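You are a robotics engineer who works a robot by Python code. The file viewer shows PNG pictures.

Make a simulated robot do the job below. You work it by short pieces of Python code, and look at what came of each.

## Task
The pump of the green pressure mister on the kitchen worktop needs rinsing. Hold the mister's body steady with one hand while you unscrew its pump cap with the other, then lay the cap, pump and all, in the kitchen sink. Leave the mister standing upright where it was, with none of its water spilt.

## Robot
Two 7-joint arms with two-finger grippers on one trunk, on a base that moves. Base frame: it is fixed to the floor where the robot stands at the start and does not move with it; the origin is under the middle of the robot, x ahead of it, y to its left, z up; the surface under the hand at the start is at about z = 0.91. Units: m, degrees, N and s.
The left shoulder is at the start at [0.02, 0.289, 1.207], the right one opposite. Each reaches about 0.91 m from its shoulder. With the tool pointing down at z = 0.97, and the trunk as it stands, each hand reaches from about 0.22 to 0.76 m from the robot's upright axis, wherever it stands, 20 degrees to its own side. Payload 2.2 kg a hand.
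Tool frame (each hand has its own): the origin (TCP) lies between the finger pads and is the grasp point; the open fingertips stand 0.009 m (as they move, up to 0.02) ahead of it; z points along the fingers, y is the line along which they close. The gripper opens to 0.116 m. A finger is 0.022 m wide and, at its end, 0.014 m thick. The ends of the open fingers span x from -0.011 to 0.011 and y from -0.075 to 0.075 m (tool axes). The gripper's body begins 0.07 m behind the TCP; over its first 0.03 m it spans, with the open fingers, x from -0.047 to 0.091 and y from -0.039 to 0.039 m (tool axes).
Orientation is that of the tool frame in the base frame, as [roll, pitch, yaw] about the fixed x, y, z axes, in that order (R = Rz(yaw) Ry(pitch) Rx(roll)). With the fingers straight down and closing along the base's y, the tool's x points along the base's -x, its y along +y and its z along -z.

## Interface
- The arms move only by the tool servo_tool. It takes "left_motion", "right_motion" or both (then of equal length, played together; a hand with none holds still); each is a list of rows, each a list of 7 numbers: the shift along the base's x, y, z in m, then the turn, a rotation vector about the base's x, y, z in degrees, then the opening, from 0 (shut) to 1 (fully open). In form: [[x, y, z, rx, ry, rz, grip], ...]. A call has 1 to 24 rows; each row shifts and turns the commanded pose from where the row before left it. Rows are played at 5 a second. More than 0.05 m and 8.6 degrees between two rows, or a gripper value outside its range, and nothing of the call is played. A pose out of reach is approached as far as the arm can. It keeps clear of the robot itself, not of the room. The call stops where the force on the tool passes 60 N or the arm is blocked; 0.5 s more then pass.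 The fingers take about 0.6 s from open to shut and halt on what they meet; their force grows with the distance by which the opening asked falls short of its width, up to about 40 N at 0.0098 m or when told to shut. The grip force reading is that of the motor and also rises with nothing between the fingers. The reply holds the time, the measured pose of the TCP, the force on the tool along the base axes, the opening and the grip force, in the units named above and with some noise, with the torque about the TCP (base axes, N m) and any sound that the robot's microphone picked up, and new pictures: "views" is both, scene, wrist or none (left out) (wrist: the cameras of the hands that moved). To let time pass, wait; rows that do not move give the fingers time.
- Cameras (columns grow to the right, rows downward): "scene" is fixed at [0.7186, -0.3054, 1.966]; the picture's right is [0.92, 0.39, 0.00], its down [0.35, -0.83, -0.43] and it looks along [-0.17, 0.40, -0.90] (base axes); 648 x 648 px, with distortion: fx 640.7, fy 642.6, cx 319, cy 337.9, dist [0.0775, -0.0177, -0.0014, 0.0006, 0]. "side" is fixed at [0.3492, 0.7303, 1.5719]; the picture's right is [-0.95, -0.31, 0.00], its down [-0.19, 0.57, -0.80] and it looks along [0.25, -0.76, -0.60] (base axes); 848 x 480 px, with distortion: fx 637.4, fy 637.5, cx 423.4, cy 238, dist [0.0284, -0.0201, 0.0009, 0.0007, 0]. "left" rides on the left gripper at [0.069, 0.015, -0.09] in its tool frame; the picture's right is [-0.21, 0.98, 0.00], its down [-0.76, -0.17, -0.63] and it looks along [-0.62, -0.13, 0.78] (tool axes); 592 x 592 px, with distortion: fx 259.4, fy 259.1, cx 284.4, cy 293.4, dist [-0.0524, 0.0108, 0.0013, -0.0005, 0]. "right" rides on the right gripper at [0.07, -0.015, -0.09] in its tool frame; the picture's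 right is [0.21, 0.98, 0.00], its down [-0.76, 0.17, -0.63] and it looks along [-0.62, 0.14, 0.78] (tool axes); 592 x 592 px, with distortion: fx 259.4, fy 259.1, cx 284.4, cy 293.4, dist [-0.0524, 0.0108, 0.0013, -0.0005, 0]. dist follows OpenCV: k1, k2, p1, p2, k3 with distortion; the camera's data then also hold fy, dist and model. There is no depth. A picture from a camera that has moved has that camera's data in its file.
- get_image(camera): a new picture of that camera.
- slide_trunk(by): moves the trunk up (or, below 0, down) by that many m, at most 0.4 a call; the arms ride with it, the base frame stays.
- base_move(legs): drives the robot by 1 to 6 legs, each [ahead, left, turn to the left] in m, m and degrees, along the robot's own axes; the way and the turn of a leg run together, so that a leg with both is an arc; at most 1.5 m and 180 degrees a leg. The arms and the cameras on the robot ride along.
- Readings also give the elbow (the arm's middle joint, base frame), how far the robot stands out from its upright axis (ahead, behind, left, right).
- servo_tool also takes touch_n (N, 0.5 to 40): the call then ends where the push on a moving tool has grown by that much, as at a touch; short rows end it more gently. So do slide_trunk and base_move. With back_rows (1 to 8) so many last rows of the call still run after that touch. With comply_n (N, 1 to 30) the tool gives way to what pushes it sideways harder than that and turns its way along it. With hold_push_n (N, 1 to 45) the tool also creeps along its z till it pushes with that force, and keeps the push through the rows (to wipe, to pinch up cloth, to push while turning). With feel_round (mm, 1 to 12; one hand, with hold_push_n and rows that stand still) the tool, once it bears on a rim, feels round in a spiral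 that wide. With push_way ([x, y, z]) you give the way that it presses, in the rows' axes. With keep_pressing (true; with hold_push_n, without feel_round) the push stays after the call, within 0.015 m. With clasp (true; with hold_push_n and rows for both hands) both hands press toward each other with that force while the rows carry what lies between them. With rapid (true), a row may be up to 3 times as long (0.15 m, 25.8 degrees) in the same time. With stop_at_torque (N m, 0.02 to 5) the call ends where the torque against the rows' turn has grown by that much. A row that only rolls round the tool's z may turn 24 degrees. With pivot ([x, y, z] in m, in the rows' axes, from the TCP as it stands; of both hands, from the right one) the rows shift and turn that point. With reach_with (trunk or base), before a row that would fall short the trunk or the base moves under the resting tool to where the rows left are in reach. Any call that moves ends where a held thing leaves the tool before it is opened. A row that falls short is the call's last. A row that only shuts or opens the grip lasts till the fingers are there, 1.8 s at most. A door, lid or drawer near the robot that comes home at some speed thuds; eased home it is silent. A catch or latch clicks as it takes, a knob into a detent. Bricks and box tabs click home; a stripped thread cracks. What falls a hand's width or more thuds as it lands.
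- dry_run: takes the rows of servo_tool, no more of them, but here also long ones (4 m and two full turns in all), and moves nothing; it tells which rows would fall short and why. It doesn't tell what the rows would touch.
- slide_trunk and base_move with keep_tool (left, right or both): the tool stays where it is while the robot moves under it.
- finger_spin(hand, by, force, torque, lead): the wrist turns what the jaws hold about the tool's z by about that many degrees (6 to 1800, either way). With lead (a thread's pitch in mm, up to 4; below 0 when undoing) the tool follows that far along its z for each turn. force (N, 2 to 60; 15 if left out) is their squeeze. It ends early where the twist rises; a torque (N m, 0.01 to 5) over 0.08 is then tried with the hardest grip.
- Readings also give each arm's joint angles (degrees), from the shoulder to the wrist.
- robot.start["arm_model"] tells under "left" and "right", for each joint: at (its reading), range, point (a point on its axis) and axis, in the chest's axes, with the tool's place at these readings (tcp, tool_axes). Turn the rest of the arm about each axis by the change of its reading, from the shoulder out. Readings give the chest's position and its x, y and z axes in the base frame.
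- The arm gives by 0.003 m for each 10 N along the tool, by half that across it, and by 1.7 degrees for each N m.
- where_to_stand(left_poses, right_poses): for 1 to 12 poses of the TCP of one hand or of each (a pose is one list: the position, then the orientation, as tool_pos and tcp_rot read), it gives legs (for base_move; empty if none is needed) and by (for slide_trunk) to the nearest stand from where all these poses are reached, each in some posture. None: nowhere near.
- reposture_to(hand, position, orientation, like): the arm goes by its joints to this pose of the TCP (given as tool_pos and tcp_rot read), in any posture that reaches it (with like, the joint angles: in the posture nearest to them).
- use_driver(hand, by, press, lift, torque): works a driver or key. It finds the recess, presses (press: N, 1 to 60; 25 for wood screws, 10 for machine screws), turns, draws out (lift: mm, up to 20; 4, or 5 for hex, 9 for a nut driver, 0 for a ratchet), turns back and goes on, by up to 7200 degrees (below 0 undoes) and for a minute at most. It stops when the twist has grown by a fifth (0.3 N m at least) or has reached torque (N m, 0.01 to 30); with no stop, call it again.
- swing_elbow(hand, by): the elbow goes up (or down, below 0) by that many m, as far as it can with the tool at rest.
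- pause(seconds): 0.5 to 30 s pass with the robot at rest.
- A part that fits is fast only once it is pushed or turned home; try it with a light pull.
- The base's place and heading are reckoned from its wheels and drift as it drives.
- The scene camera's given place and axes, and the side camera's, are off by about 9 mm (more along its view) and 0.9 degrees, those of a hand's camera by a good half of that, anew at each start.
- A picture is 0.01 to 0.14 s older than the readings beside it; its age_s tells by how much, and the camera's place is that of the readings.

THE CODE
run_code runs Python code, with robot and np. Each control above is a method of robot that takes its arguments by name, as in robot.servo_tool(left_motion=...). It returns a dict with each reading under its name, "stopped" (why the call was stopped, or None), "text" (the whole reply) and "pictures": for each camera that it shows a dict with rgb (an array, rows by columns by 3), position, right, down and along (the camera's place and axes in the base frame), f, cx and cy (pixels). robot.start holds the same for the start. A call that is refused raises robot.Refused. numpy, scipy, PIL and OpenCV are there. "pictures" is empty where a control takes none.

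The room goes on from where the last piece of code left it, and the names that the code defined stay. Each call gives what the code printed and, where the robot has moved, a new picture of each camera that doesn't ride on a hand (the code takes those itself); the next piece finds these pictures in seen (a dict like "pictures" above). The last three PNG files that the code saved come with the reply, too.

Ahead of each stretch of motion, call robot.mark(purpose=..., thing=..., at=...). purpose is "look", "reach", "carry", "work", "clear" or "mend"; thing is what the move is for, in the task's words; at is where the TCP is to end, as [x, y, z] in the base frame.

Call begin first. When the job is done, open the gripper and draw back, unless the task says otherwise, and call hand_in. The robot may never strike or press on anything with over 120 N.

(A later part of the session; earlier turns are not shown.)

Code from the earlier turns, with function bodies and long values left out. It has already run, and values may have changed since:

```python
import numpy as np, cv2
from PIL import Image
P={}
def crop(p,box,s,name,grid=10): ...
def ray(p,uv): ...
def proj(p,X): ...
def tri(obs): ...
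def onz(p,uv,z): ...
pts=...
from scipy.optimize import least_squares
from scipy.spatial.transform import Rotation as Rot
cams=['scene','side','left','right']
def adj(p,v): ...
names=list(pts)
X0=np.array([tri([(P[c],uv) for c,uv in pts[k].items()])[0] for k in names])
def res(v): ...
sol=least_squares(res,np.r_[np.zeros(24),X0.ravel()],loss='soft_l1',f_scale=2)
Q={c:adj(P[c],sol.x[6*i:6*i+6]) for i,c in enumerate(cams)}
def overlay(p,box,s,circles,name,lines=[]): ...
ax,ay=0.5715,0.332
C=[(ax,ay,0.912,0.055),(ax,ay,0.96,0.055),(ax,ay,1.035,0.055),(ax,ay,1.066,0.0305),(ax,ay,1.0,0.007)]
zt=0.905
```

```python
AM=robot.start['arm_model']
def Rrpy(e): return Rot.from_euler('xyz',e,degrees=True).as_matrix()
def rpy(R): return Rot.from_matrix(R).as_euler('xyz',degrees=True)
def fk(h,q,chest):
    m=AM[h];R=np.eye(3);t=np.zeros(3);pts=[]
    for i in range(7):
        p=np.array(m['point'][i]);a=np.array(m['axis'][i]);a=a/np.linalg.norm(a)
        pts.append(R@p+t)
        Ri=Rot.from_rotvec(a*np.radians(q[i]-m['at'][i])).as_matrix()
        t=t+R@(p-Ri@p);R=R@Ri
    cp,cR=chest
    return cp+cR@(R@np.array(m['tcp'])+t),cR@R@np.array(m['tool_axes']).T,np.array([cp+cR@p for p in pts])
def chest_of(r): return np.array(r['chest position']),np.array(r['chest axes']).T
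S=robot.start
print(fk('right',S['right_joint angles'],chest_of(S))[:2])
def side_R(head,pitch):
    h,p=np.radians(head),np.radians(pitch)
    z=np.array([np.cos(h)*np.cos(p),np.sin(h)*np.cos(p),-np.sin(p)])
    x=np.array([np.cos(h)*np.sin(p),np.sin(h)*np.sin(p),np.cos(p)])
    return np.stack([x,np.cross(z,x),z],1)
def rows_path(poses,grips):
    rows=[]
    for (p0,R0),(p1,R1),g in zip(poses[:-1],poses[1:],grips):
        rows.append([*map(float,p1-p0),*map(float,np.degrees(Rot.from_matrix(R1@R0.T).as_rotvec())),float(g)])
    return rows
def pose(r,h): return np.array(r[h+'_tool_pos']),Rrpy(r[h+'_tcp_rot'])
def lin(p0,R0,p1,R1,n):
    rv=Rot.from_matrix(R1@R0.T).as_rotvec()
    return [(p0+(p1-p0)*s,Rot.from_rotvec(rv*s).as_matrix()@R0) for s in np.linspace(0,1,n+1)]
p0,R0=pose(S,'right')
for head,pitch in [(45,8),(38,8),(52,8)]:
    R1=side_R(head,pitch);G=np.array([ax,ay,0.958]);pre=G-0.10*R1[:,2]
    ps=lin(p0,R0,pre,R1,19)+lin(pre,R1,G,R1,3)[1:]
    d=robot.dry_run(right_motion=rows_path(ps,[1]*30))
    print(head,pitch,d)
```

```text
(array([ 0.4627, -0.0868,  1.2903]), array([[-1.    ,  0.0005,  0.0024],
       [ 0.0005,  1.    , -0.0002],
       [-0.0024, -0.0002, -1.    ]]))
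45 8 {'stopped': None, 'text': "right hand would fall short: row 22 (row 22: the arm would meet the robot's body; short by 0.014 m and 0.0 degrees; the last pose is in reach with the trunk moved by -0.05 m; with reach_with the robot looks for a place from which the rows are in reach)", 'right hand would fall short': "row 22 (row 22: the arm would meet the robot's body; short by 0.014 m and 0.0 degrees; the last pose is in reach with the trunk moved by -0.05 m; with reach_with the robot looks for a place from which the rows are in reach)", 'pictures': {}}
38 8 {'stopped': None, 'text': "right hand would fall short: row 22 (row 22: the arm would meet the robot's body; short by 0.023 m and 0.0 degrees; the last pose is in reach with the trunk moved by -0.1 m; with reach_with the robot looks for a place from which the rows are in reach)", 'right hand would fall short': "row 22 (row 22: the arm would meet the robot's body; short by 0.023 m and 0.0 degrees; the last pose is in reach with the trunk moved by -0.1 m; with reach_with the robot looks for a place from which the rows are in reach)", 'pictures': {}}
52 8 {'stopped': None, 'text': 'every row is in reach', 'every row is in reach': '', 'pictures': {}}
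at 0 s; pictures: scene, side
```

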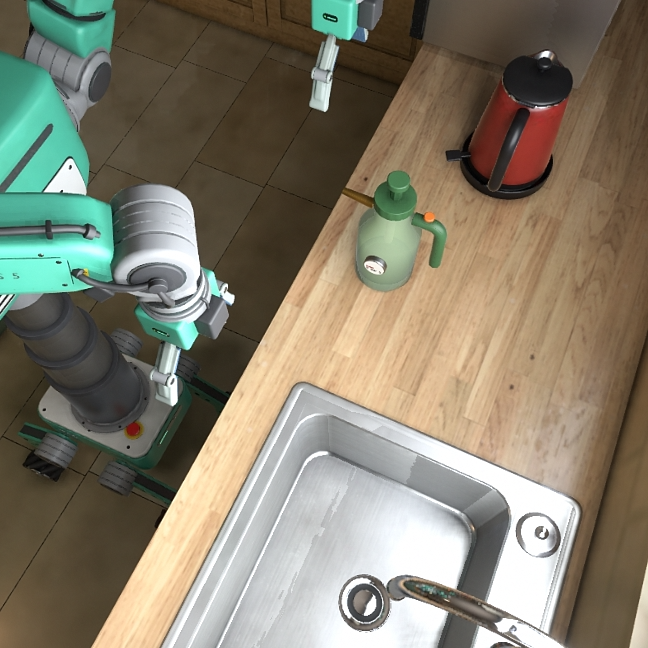

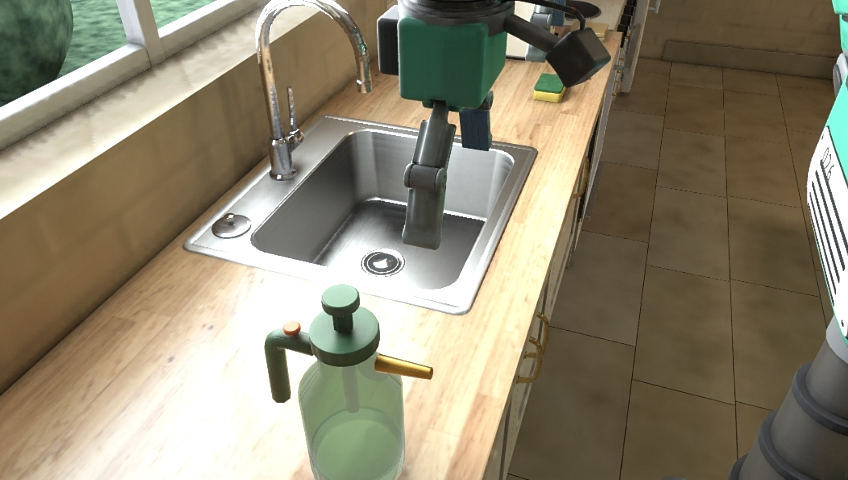

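```python
def boxlines(p,R,xr,yr,zr):
    L=[]
    for z in zr: L.append([[xr[0],yr[0],z],[xr[1],yr[0],z],[xr[1],yr[1],z],[xr[0],yr[1],z],[xr[0],yr[0],z]])
    for x in xr:
        for y in yr: L.append([[x,y,zr[0]],[x,y,zr[1]]])
    return [p+np.array(l)@R.T for l in L]
pl,Rl=pose(S,'left');pr,Rr=pose(S,'right')
def handlines(p,R):
    return boxlines(p,R,(-0.03,0.03),(-0.039,0.039),(-0.07,-0.125))+boxlines(p,R,(-0.011,0.011),(0.058,0.072),(0.009,-0.03))+boxlines(p,R,(-0.011,0.011),(-0.058,-0.072),(0.009,-0.03))
overlay(Q['side'],(360,0,630,260),4,[],'a.png',handlines(pl,Rl))
overlay(Q['scene'],(90,170,260,420),4,[],'b.png',handlines(pr,Rr))
overlay(Q['scene'],(280,0,400,120),6,[],'c.png',handlines(pl,Rl));
```

```text
at 0 s; pictures: a.png, b.png, c.png
```

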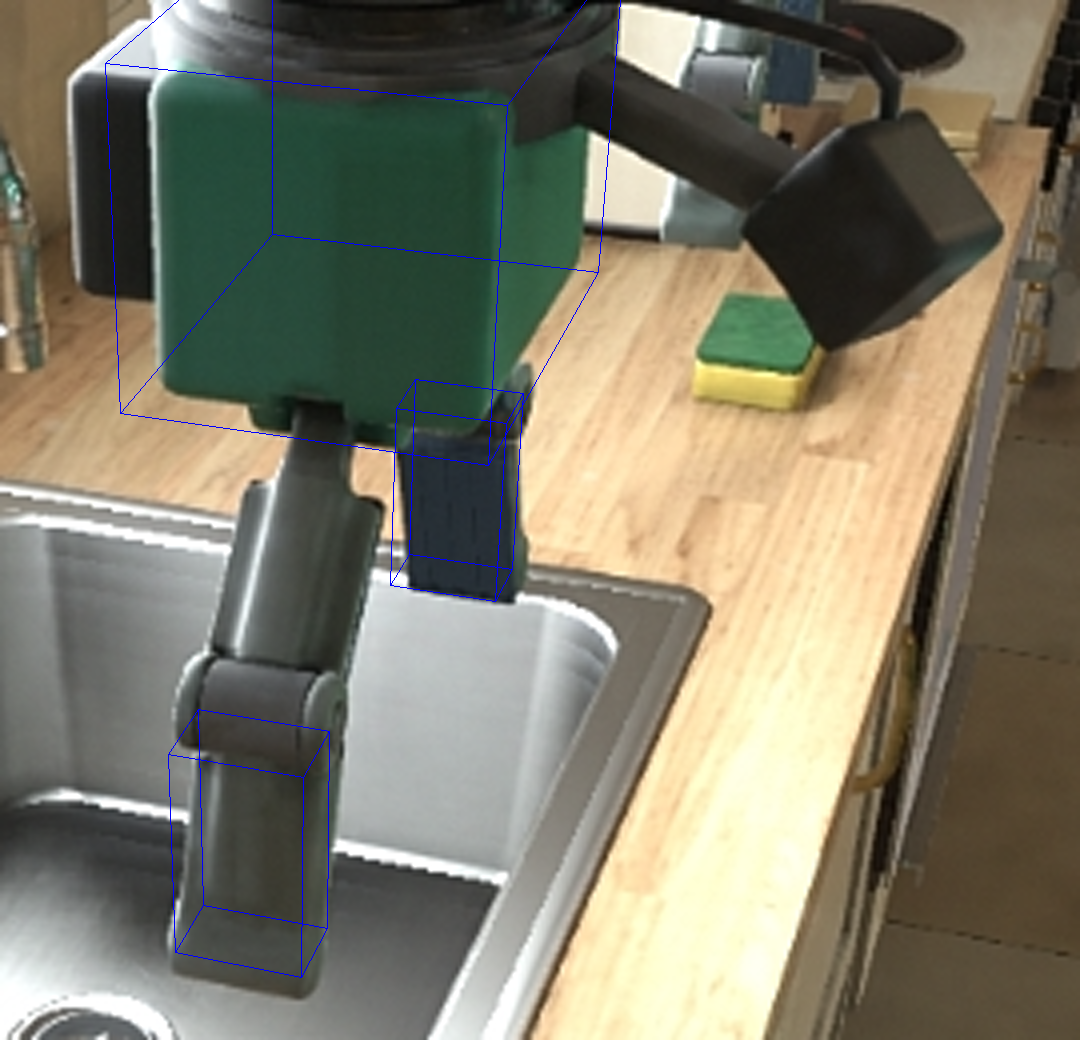

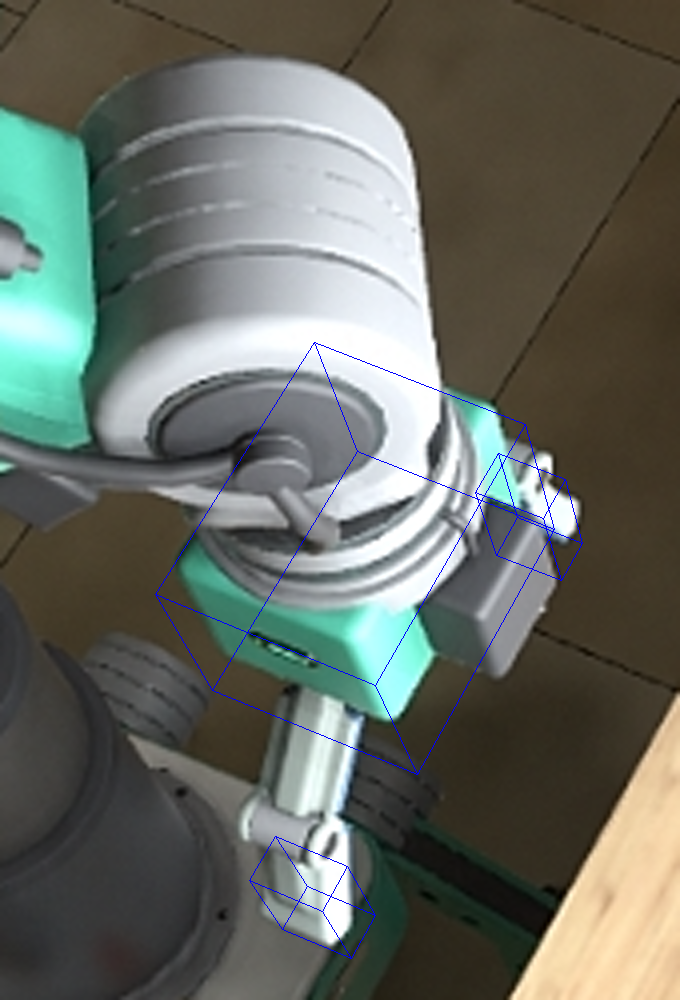

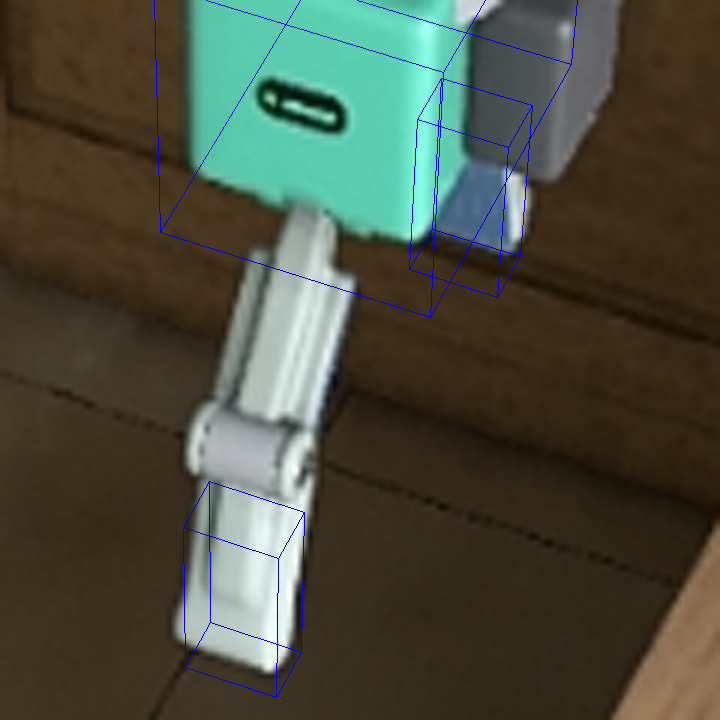

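```python
def ease(n,a=0.18):
    t=(np.arange(n)+0.5)/n
    v=np.minimum(1,np.minimum(t/a+0.25,(1-t)/a+0.25))
    return np.r_[0,np.cumsum(v)]/v.sum()
def bez(cp,s):
    cp=[np.array(c,float) for c in cp]
    while len(cp)>1: cp=[a+(b-a)*s for a,b in zip(cp[:-1],cp[1:])]
    return cp[0]
def path(cp,R0,R1,n,rv=None,rs=None):
    if rv is None: rv=Rot.from_matrix(R1@R0.T).as_rotvec()
    ss=ease(n)
    if rs is None: rs=ss
    return [(bez(cp,s),Rot.from_rotvec(rv*u).as_matrix()@R0) for s,u in zip(ss,rs)]
def grid(xr,yr,zr,n=4):
    return np.array([[x,y,z] for x in np.linspace(*xr,n) for y in np.linspace(*yr,n) for z in np.linspace(*zr,n)])
HP=np.vstack([grid((-.013,.013),(.058,.078),(.009,-.04)),grid((-.013,.013),(-.058,-.078),(.009,-.04)),
 grid((-.028,.028),(-.039,.039),(-.072,-.13)),grid((-.047,-.028),(-.02,.02),(-.075,-.13)),grid((.055,.095),(-.035,.035),(-.072,-.12)),grid((-.045,.045),(-.045,.045),(-.13,-.25))])
def mist_d(W):
    r=np.hypot(W[:,0]-ax,W[:,1]-ay)
    rr=np.interp(W[:,2],[0.9,1.035,1.066,1.123,1.124,1.166],[.055,.055,.034,.034,.017,.017])
    d=np.hypot(np.maximum(r-rr,0),np.maximum(W[:,2]-1.166,0))
    def seg(a,b,rad):
        a,b=np.array(a),np.array(b);t=np.clip((W-a)@(b-a)/((b-a)@(b-a)),0,1)
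        return np.linalg.norm(W-a-t[:,None]*(b-a),axis=1)-rad
    return np.min([d,seg((.48,.3336,1.092),(.54,.333,1.087),.008),seg((.57,.275,1.008),(.57,.29,1.008),.02),seg((.663,.33,.98),(.663,.33,1.09),.01)],0)
RG=side_R(52,6);G=np.array([ax,ay,0.961])
pre=G-0.075*RG[:,2]
n=23
Rp=path([pr,pr+[-0.02,0.06,-0.12],pre-0.15*RG[:,2]+[0,0,0.03],pre],Rr,RG,n)
RL1=Rot.from_euler('z',-168,degrees=True).as_matrix()@Rrpy([180,0,180])
Lp=path([pl,[0.52,0.337,1.30],[ax,ay,1.27],[ax,ay,1.205]],Rl,RL1,n)
rr=rows_path(Rp,[1]*n);lr=rows_path(Lp,np.linspace(1,0.78,n))
print(np.linalg.norm(np.array(rr)[:,:3],axis=1).max(),np.linalg.norm(np.array(rr)[:,3:6],axis=1).max(),np.linalg.norm(np.array(lr)[:,3:6],axis=1).max())
for (p,R),(p2,R2) in zip(Rp,Lp):
    W=p+HP@R.T;W2=p2+HP@R2.T
    print(p,round(mist_d(W).min(),3),round(W[:,2].min(),3),'|',round(mist_d(W2).min(),3),round(np.linalg.norm(W[:,None]-W2[None],axis=2).min(),3))
```

```text
0.026057666001644626 6.863940202271086 8.126183187126953
[ 0.4655 -0.0859  1.287 ] 0.354 1.278 | 0.175 0.272
[ 0.4644 -0.0826  1.2805] 0.349 1.269 | 0.174 0.269
[ 0.4627 -0.0765  1.2697] 0.341 1.254 | 0.17 0.263
[ 0.4604 -0.0672  1.2543] 0.33 1.234 | 0.161 0.255
[ 0.458  -0.0548  1.2361] 0.316 1.21 | 0.151 0.247
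[ 0.4558 -0.0411  1.2177] 0.303 1.187 | 0.143 0.24
[ 0.454  -0.0262  1.1992] 0.288 1.163 | 0.135 0.236
[ 0.4527 -0.0102  1.1807] 0.272 1.141 | 0.129 0.233
[0.4518 0.0068 1.1623] 0.257 1.119 | 0.123 0.233
[0.4515 0.0246 1.1441] 0.242 1.098 | 0.118 0.234
[0.4518 0.0432 1.1262] 0.222 1.078 | 0.113 0.237
[0.4528 0.0623 1.1086] 0.202 1.06 | 0.108 0.241
[0.4546 0.0819 1.0916] 0.182 1.042 | 0.103 0.24
[0.4571 0.1019 1.0751] 0.162 1.026 | 0.098 0.239
[0.4606 0.1221 1.0592] 0.142 1.012 | 0.093 0.239
[0.465  0.1423 1.0442] 0.122 0.999 | 0.088 0.232
[0.4704 0.1625 1.0299] 0.103 0.987 | 0.083 0.225
[0.4769 0.1826 1.0167] 0.084 0.978 | 0.078 0.215
[0.4845 0.2023 1.0044] 0.066 0.97 | 0.073 0.2
[0.4934 0.2217 0.9933] 0.048 0.962 | 0.067 0.185
[0.5035 0.2405 0.9834] 0.033 0.949 | 0.062 0.171
[0.5132 0.256  0.9761] 0.024 0.939 | 0.057 0.159
[0.5207 0.2668 0.9714] 0.021 0.933 | 0.053 0.152
[0.5256 0.2732 0.9688] 0.021 0.93 | 0.051 0.147
at 0 s; pictures: none, as the robot has not moved
```

```python
def sub(ps,k): 
    idx=sorted(set(list(range(0,len(ps),k))+[len(ps)-1]));return [ps[i] for i in idx]
for extra in (0.0,0.01,0.02):
    ps=sub(Rp,2)+[(G+extra*RG[:,2],RG)]
    print(extra,robot.dry_run(right_motion=rows_path(ps,[1]*30))['text'])
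capg=np.array([ax,ay,1.126])
def Rz(a): return Rot.from_euler('z',a,degrees=True).as_matrix()
ps=sub(Lp,2)+[(capg,RL1)]+[(capg,Rz(a)@RL1) for a in (80,160,240,300,315,325,335)]+[(capg+[0,0,.14],Rz(325)@RL1)]
print(len(ps)-1,robot.dry_run(left_motion=rows_path(ps,[.7]*30))['text'])
print(robot.dry_run(left_motion=lr,right_motion=rr)['text'])
```

```text
0.0 every row is in reach
0.01 right hand would fall short: row 13 (row 13: the arm would meet the robot's body; short by 0.01 m and 0.0 degrees; the last pose is in reach with the trunk moved by -0.1 m; with reach_with the robot looks for a place from which the rows are in reach)
0.02 right hand would fall short: row 13 (row 13: the arm would meet the robot's body; short by 0.02 m and 0.0 degrees; the last pose is in reach with the trunk moved by -0.15 m; with reach_with the robot looks for a place from which the rows are in reach)
21 every row is in reach
every row is in reach
at 0 s; pictures: scene, side
```

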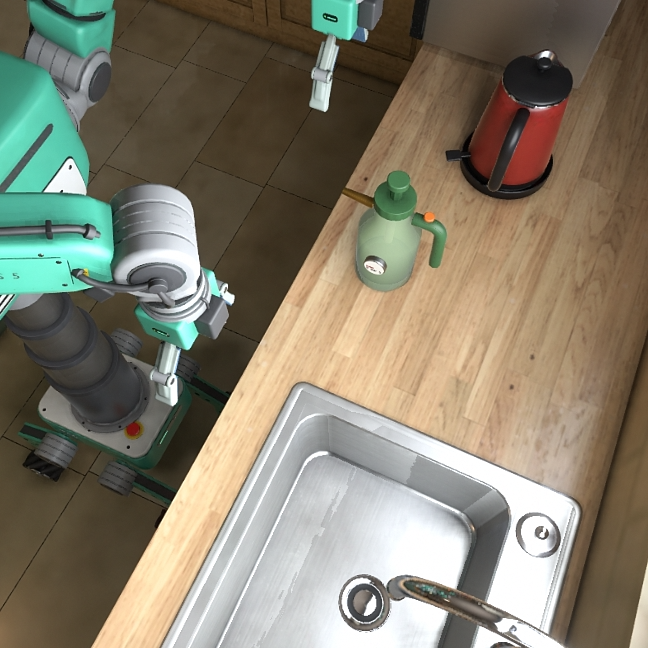

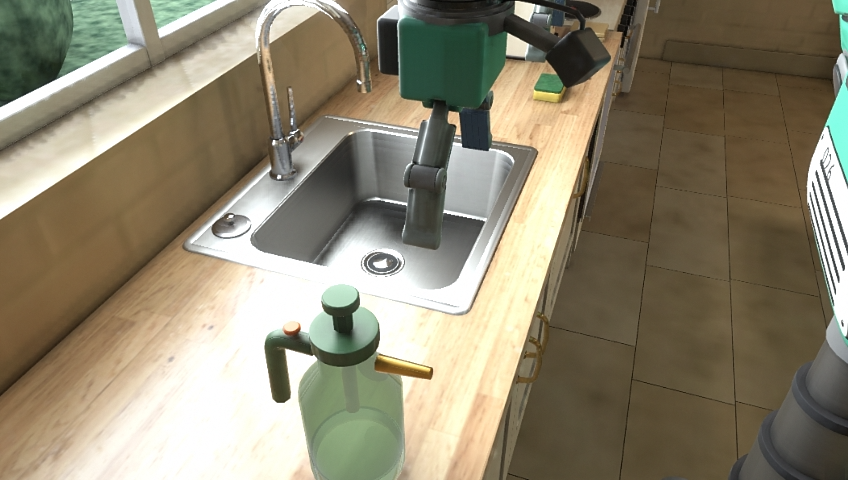

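```python
for head,pitch in [(55,6),(58,6),(61,6),(55,10)]:
    RG=side_R(head,pitch);pre=G-0.075*RG[:,2]
    Rp=path([pr,pr+[-0.02,0.06,-0.12],pre-0.15*RG[:,2]+[0,0,0.03],pre],Rr,RG,n)
    for extra in (0.005,0.012,0.03):
        ps=sub(Rp,2)+[(G+extra*RG[:,2],RG)]
        print(head,pitch,extra,robot.dry_run(right_motion=rows_path(ps,[1]*30))['text'][:140])
```

```text
55 6 0.005 every row is in reach
55 6 0.012 right hand would fall short: row 13 (row 13: the arm would meet the robot's body; short by 0.008 m and 0.0 degrees; the last pose is in reac
55 6 0.03 right hand would fall short: row 13 (row 13: joint 2 at its end (1 is at the shoulder); short by 0.023 m and 0.0 degrees; the last pose is i
58 6 0.005 every row is in reach
58 6 0.012 right hand would fall short: row 13 (row 13: the arm would meet the robot's body; short by 0.009 m and 0.0 degrees; the last pose is in reac
58 6 0.03 right hand would fall short: row 13 (row 13: the arm can't take that pose from this posture; short by 0.023 m and 0.0 degrees; the last pose
61 6 0.005 every row is in reach
61 6 0.012 right hand would fall short: row 13 (row 13: the arm would meet the robot's body; short by 0.017 m and 0.0 degrees; the last pose is in reac
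61 6 0.03 right hand would fall short: row 13 (row 13: the arm would meet the robot's body; short by 0.035 m and 0.0 degrees; the last pose is in reac
55 10 0.005 every row is in reach
55 10 0.012 right hand would fall short: row 13 (row 13: the arm would meet the robot's body; short by 0.013 m and 0.0 degrees; the last pose is in reac
55 10 0.03 right hand would fall short: row 13 (row 13: the arm would meet the robot's body; short by 0.032 m and 0.0 degrees; the last pose is in reac
at 0 s; pictures: scene, side
```

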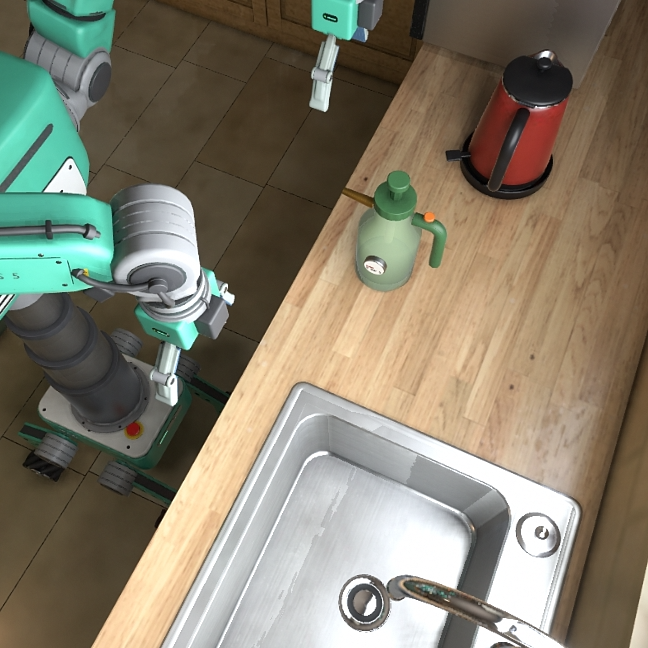

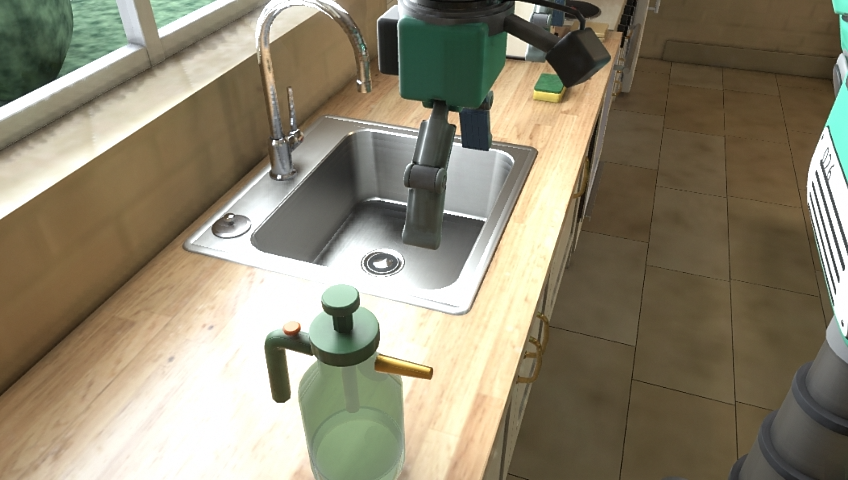

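```python
for dz in (0.08,0.12):
  up=np.array([0,0,dz])
  for head,pitch in [(52,6)]:
    RG=side_R(head,pitch);pre=G-0.075*RG[:,2]+up
    Rp=path([pr,pr+[-0.02,0.06,-0.08],pre-0.15*RG[:,2]+[0,0,0.03],pre],Rr,RG,n)
    for extra in (0.012,0.03):
        ps=sub(Rp,2)+[(G+up+extra*RG[:,2],RG)]
        print(dz,head,pitch,extra,robot.dry_run(right_motion=rows_path(ps,[1]*30))['text'][:140])
  ps=[(pl,Rl)]+[(capg+up,RL1)]+[(capg+up,Rz(a)@RL1) for a in (80,160,240,300,315,325,335)]+[(capg+up+[0,0,z],Rz(325)@RL1) for z in (.1,.14,.16)]
  print(dz,robot.dry_run(left_motion=rows_path(ps,[.7]*30))['text'])
print(onz(Q['left'],(237,65),0.03),onz(Q['left'],(152,92),0.03),onz(Q['right'],(367,72),0.03),onz(Q['right'],(268,40),0.03))
```

```text
0.08 52 6 0.012 every row is in reach
0.08 52 6 0.03 right hand would fall short: row 13 (row 13: the arm would meet the robot's body; short by 0.016 m and 0.0 degrees; the last pose is in reac
0.08 every row is in reach
0.12 52 6 0.012 every row is in reach
0.12 52 6 0.03 every row is in reach
0.12 every row is in reach
[0.2635 0.1796 0.03  ] [ 0.2632 -0.2091  0.03  ] [0.266  0.2159 0.03  ] [ 0.2605 -0.1916  0.03  ]
at 0 s; pictures: scene, side
```

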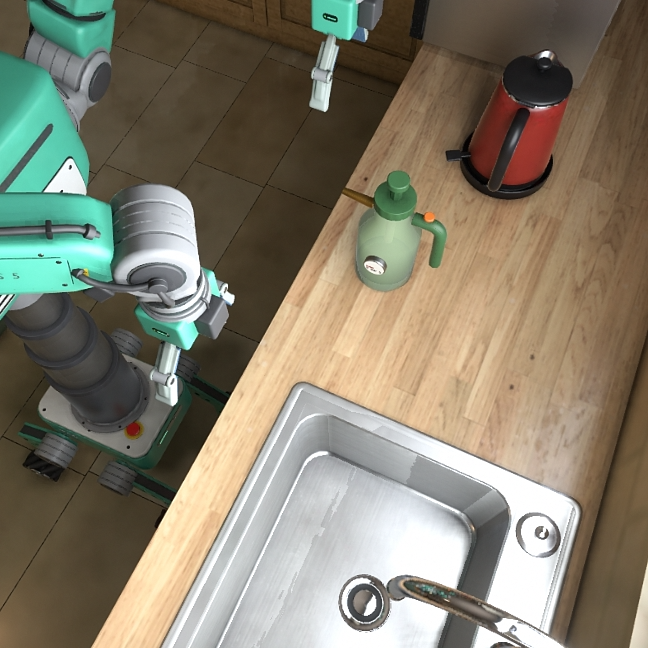

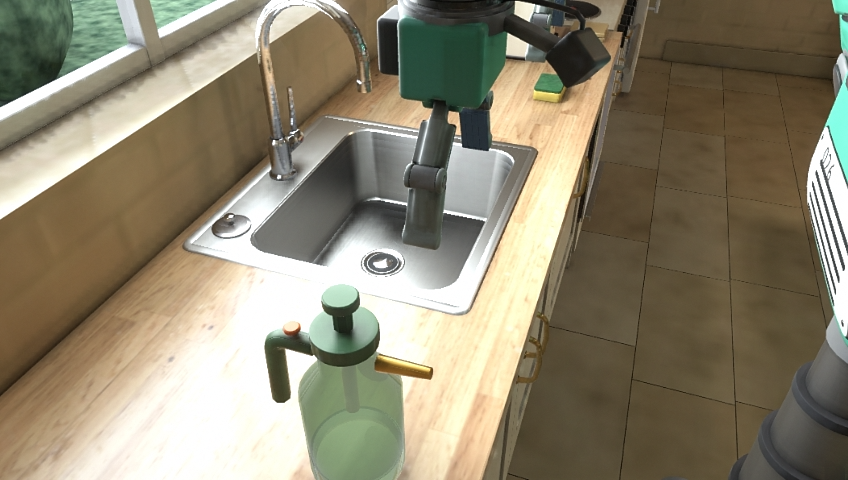

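```python
def show(r,hands=('left','right')):
    print('stopped',r['stopped'],'clock',r.get('clock'))
    for h in hands:
        print(h,r[h+'_tool_pos'],r[h+'_tcp_rot'],'F',r[h+'_force'],'T',r[h+'_wrist_torque'],'gap',r[h+'_finger_gap'],'gf',r[h+'_gripper_force'],'q',r[h+'_joint angles'],'elb',r[h+'_elbow'])
    print('chest',r['chest position'],r['robot x, y, heading'])
RG=side_R(51,6);pre=G-0.075*RG[:,2]
robot.mark(purpose='reach',thing="green pressure mister's body",at=[float(v) for v in G])
r=robot.slide_trunk(by=-0.10);show(r)
pl,Rl=pose(r,'left');pr,Rr=pose(r,'right')
n=22
Rp=path([pr,pr+[-0.02,0.07,-0.07],pre-0.15*RG[:,2]+[0,0,0.03],pre],Rr,RG,n)
Lp=path([pl,[0.51,0.337,1.225],[ax-0.01,ay,1.222],[ax,ay,1.200]],Rl,RL1,n)
rr=rows_path(Rp,[1]*n);lr=rows_path(Lp,np.linspace(1,0.78,n))
print(np.linalg.norm(np.array(rr)[:,3:6],axis=1).max(),np.linalg.norm(np.array(lr)[:,3:6],axis=1).max())
cl=[(mist_d(p+HP@R.T).min(),(p+HP@R.T)[:,2].min(),mist_d(p2+HP@R2.T).min()) for (p,R),(p2,R2) in zip(Rp,Lp)]
print(np.min(cl,0))
d=robot.dry_run(left_motion=lr,right_motion=rr)['text'];print(d)
if d.startswith('every') and np.min(cl,0)[0]>0.012 and np.min(cl,0)[2]>0.015:
    r=robot.servo_tool(left_motion=lr,right_motion=rr,views='wrist');show(r)
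    P1=r['pictures'];r1=r
    Image.fromarray(P1['left']['rgb']).save('left.png');Image.fromarray(P1['right']['rgb']).save('right.png')
```

```text
stopped None clock 1.7
left [0.4619, 0.3413, 1.2247] [-179.9, 0.0, 180.0] F [-0.5, 0.5, 0.4] T [-0.02, 0.01, -0.01] gap 0.1145 gf 0.0 q [166.3, 22.2, 17.8, 87.5, -25.1, -85.6, 15.5] elb [0.1329, 0.4164, 1.4353]
right [0.4651, -0.0854, 1.1889] [-179.9, 0.0, 179.9] F [0.0, 0.2, -0.1] T [-0.03, 0.0, 0.05] gap 0.1144 gf 0.1 q [158.2, -0.4, 33.3, 83.3, -11.8, -78.1, 33.9] elb [0.1794, -0.2706, 1.4369]
chest [0.0038, 0.0012, 1.1084] [0.0017, 0.0025, 0.2]
7.215763074002014 8.496551956075459
[0.0205 0.9299 0.0449]
every row is in reach
stopped None clock 7.5
left [0.5723, 0.332, 1.2024] [179.8, 0.2, 12.0] F [0.0, -0.1, 0.0] T [0.02, 0.01, 0.04] gap 0.0889 gf 0.1 q [136.8, 29.3, 54.0, 63.8, -50.9, -100.2, -143.1] elb [0.2587, 0.4445, 1.3372]
right [0.5251, 0.2739, 0.969] [179.1, -84.0, 51.7] F [-0.3, -0.4, 0.5] T [-0.05, -0.01, -0.01] gap 0.1144 gf 0.1 q [65.4, -5.6, 98.0, 85.6, -6.4, 39.0, 70.1] elb [0.3483, -0.2225, 0.9576]
chest [0.0046, 0.0033, 1.1068] [0.0016, 0.0025, 0.2]
at 7 s; pictures: scene, side, left.png, right.png
```

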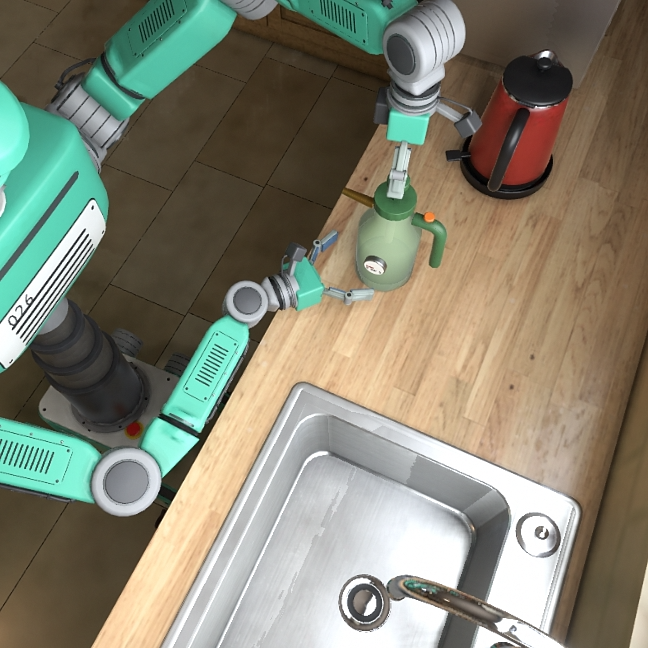

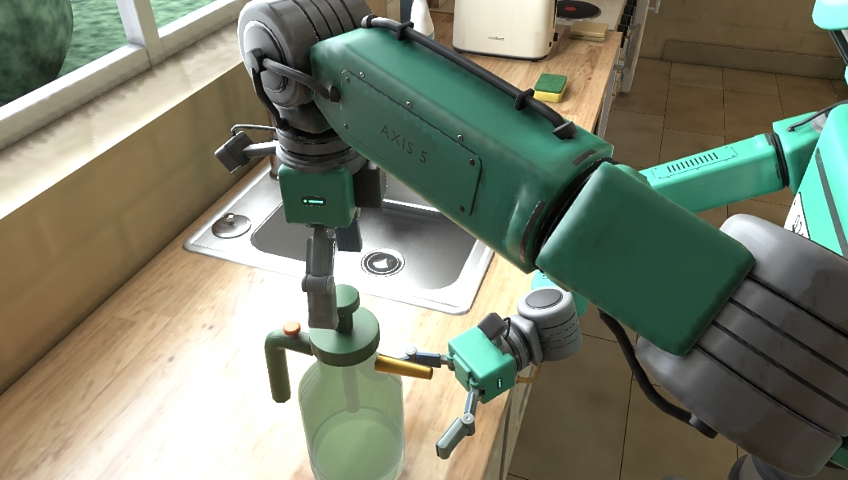

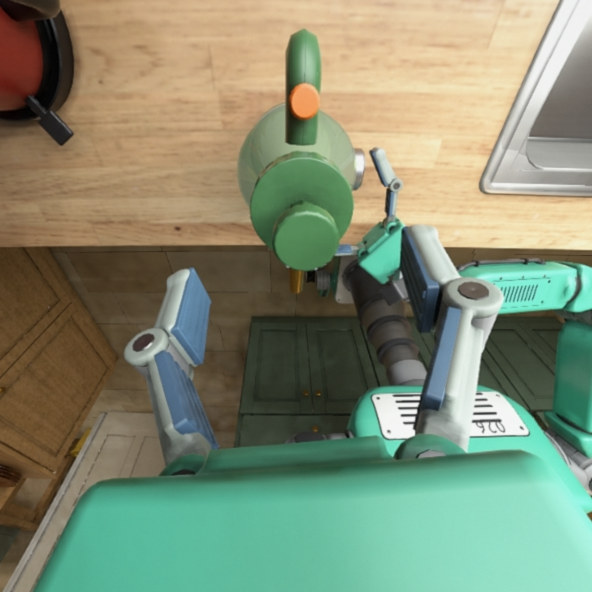

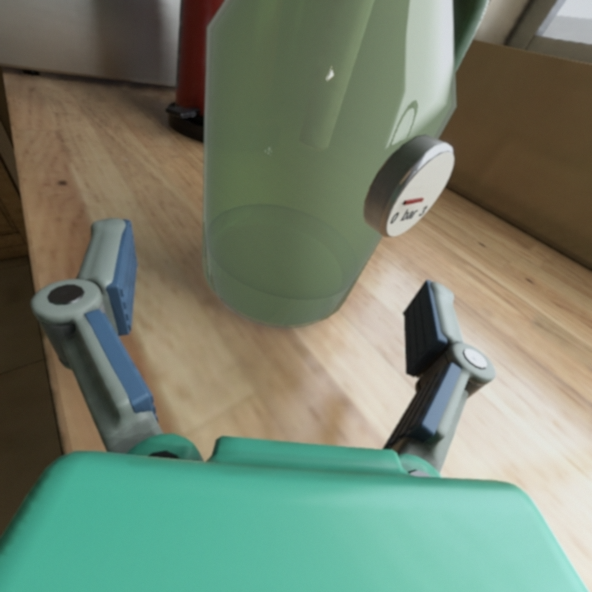

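```python
crop(P1['right'],(350,120,470,250),7,'a.png')
def handcam(p,h,r,v=None):
    # apply the mount correction (found in the start pose) to a new picture
    i=cams.index(h);v=sol.x[6*i:6*i+6] if v is None else v
    Rs=pose(S,h)[1];Rn=pose(r,h)[1];M=Rn@Rs.T
    return adj(p,np.r_[M@v[:3],M@v[3:]])
C=[(ax,ay,0.912,0.055),(ax,ay,0.961,0.055),(ax,ay,1.035,0.055)]
q=handcam(P1['right'],'right',r1)
p_,R_=pose(r1,'right')
fl=boxlines(p_,R_,(-0.011,0.011),(0.058,0.072),(0.009,-0.025))+boxlines(p_,R_,(-0.011,0.011),(-0.058,-0.072),(0.009,-0.025))
overlay(q,(20,0,520,420),2,C,'b.png',fl)
q=handcam(P1['left'],'left',r1)
p_,R_=pose(r1,'left')
fl=boxlines(p_,R_,(-0.011,0.011),(0.045,0.059),(0.015,-0.02))+boxlines(p_,R_,(-0.011,0.011),(-0.045,-0.059),(0.015,-0.02))
overlay(q,(140,60,480,380),3,[(ax,ay,1.1663,0.017),(ax,ay,1.123,0.0335),(ax,ay,1.035,0.055)],'c.png',fl);
```

```text
at 7 s; pictures: a.png, b.png, c.png
```

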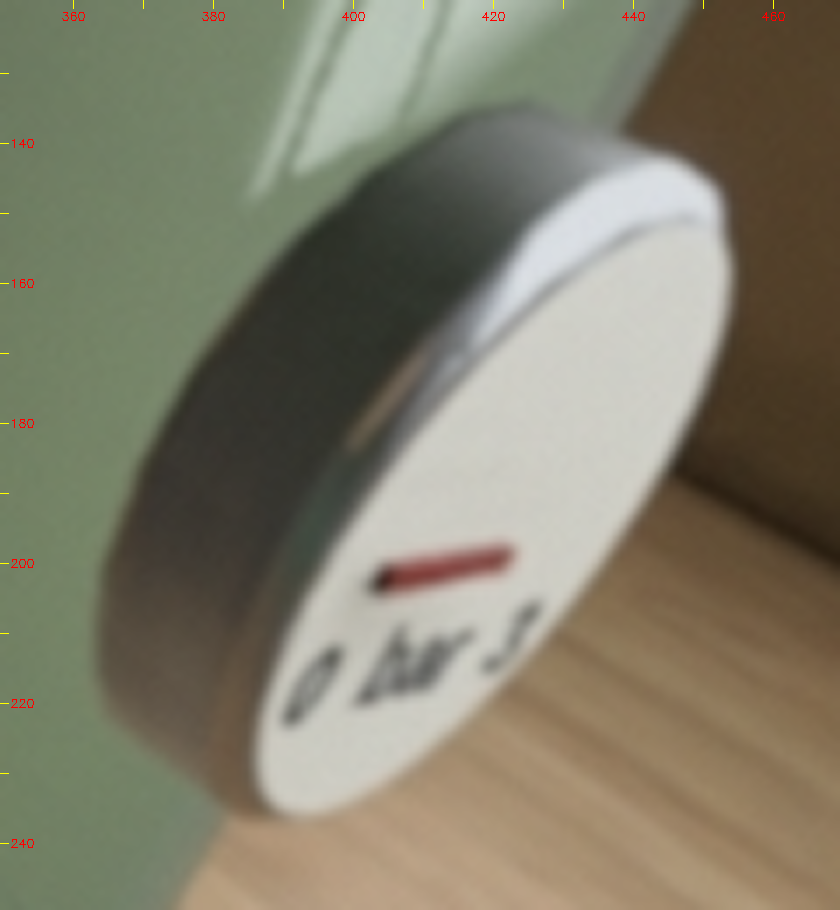

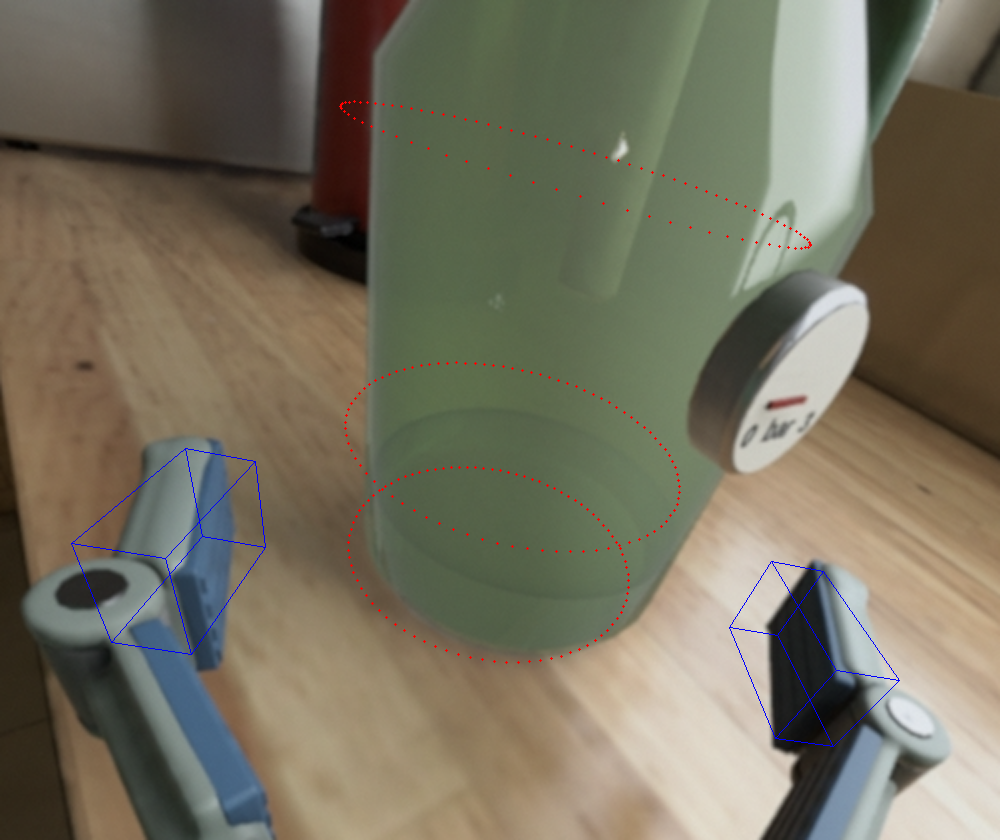

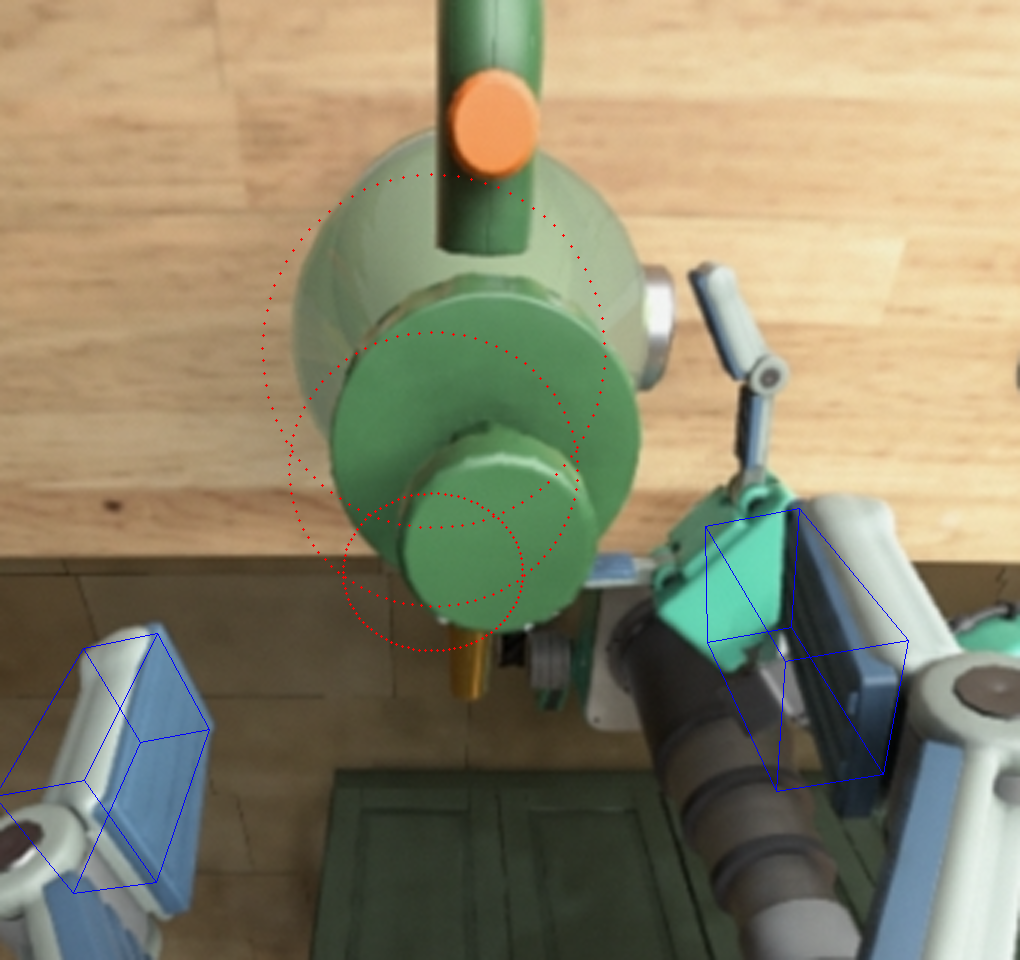

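```python
def crops(lst,name):
    ims=[]
    for p,box,s in lst:
        crop(p,box,s,'tmp.bmp');ims.append(np.array(Image.open('tmp.bmp')))
    H=max(i.shape[0] for i in ims)
    Image.fromarray(np.hstack([np.pad(i,((0,H-i.shape[0]),(0,6),(0,0))) for i in ims])).save(name)
crops([(P1['right'],(25,205,150,345),5),(P1['right'],(390,270,505,410),5)],'a.png')
crops([(P['left'],(85,270,195,400),5),(P['left'],(435,215,560,350),5)],'b.png')
crops([(P1['left'],(115,255,225,385),5),(P1['left'],(390,215,515,350),5)],'c.png')
```

```text
at 7 s; pictures: a.png, b.png, c.png
```

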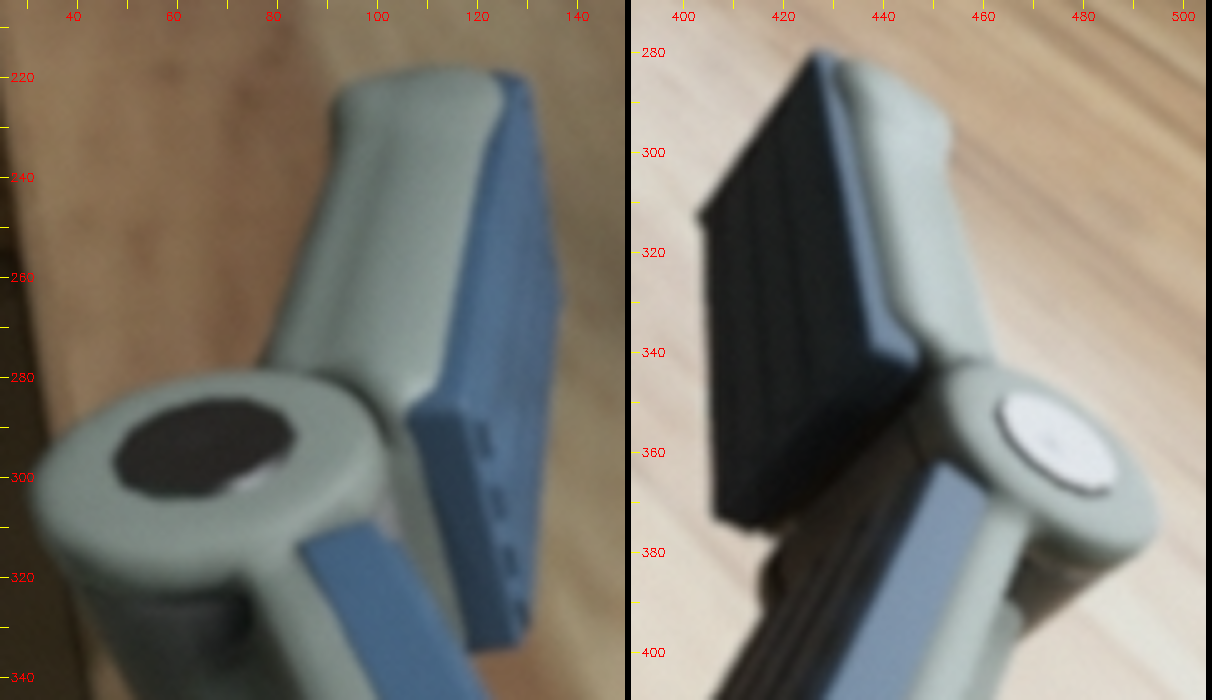

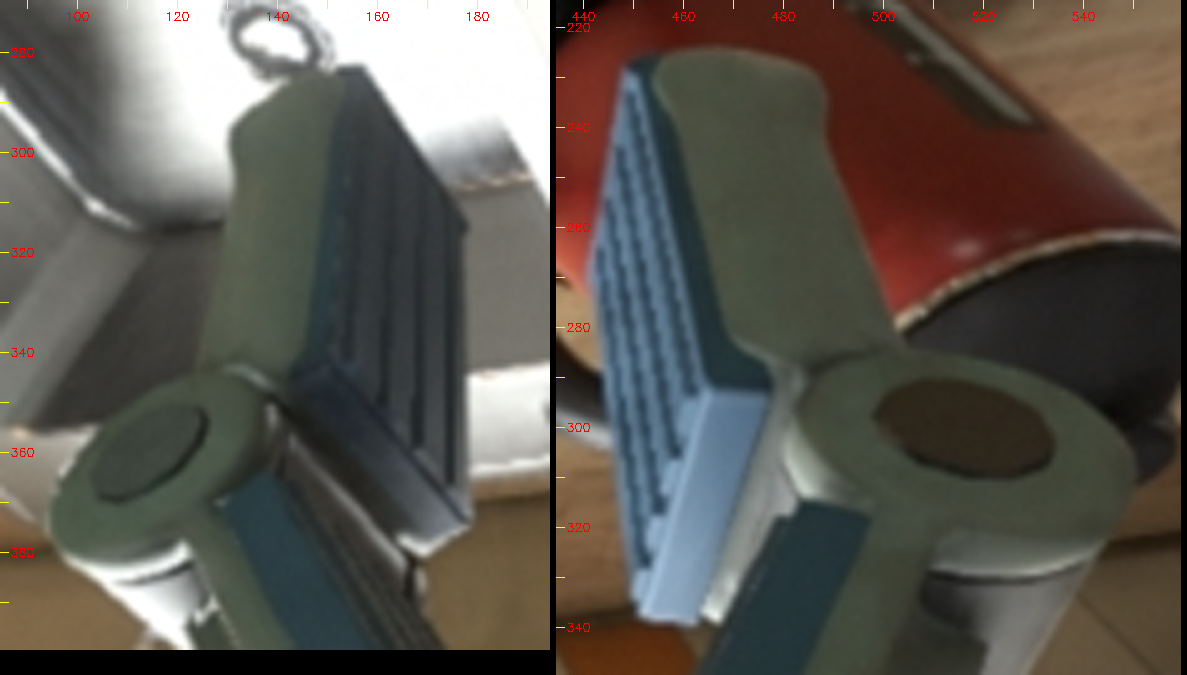

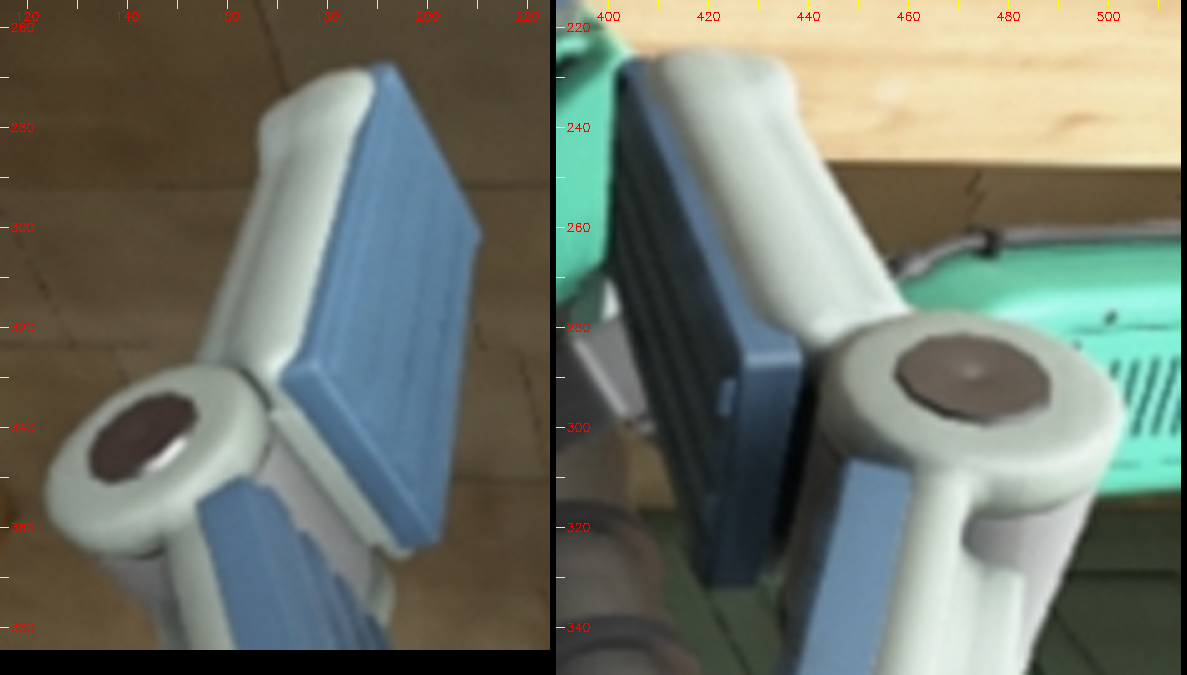

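```python
F1=dict(seen)
crops([(F1['scene'],(295,220,385,315),7),(F1['side'],(395,335,490,470),6)],'a.png')
crop(P1['left'],(235,75,375,305),5,'b.png')
crop(P1['right'],(190,0,470,335),3,'c.png',grid=20)
```

```text
at 7 s; pictures: a.png, b.png, c.png
```

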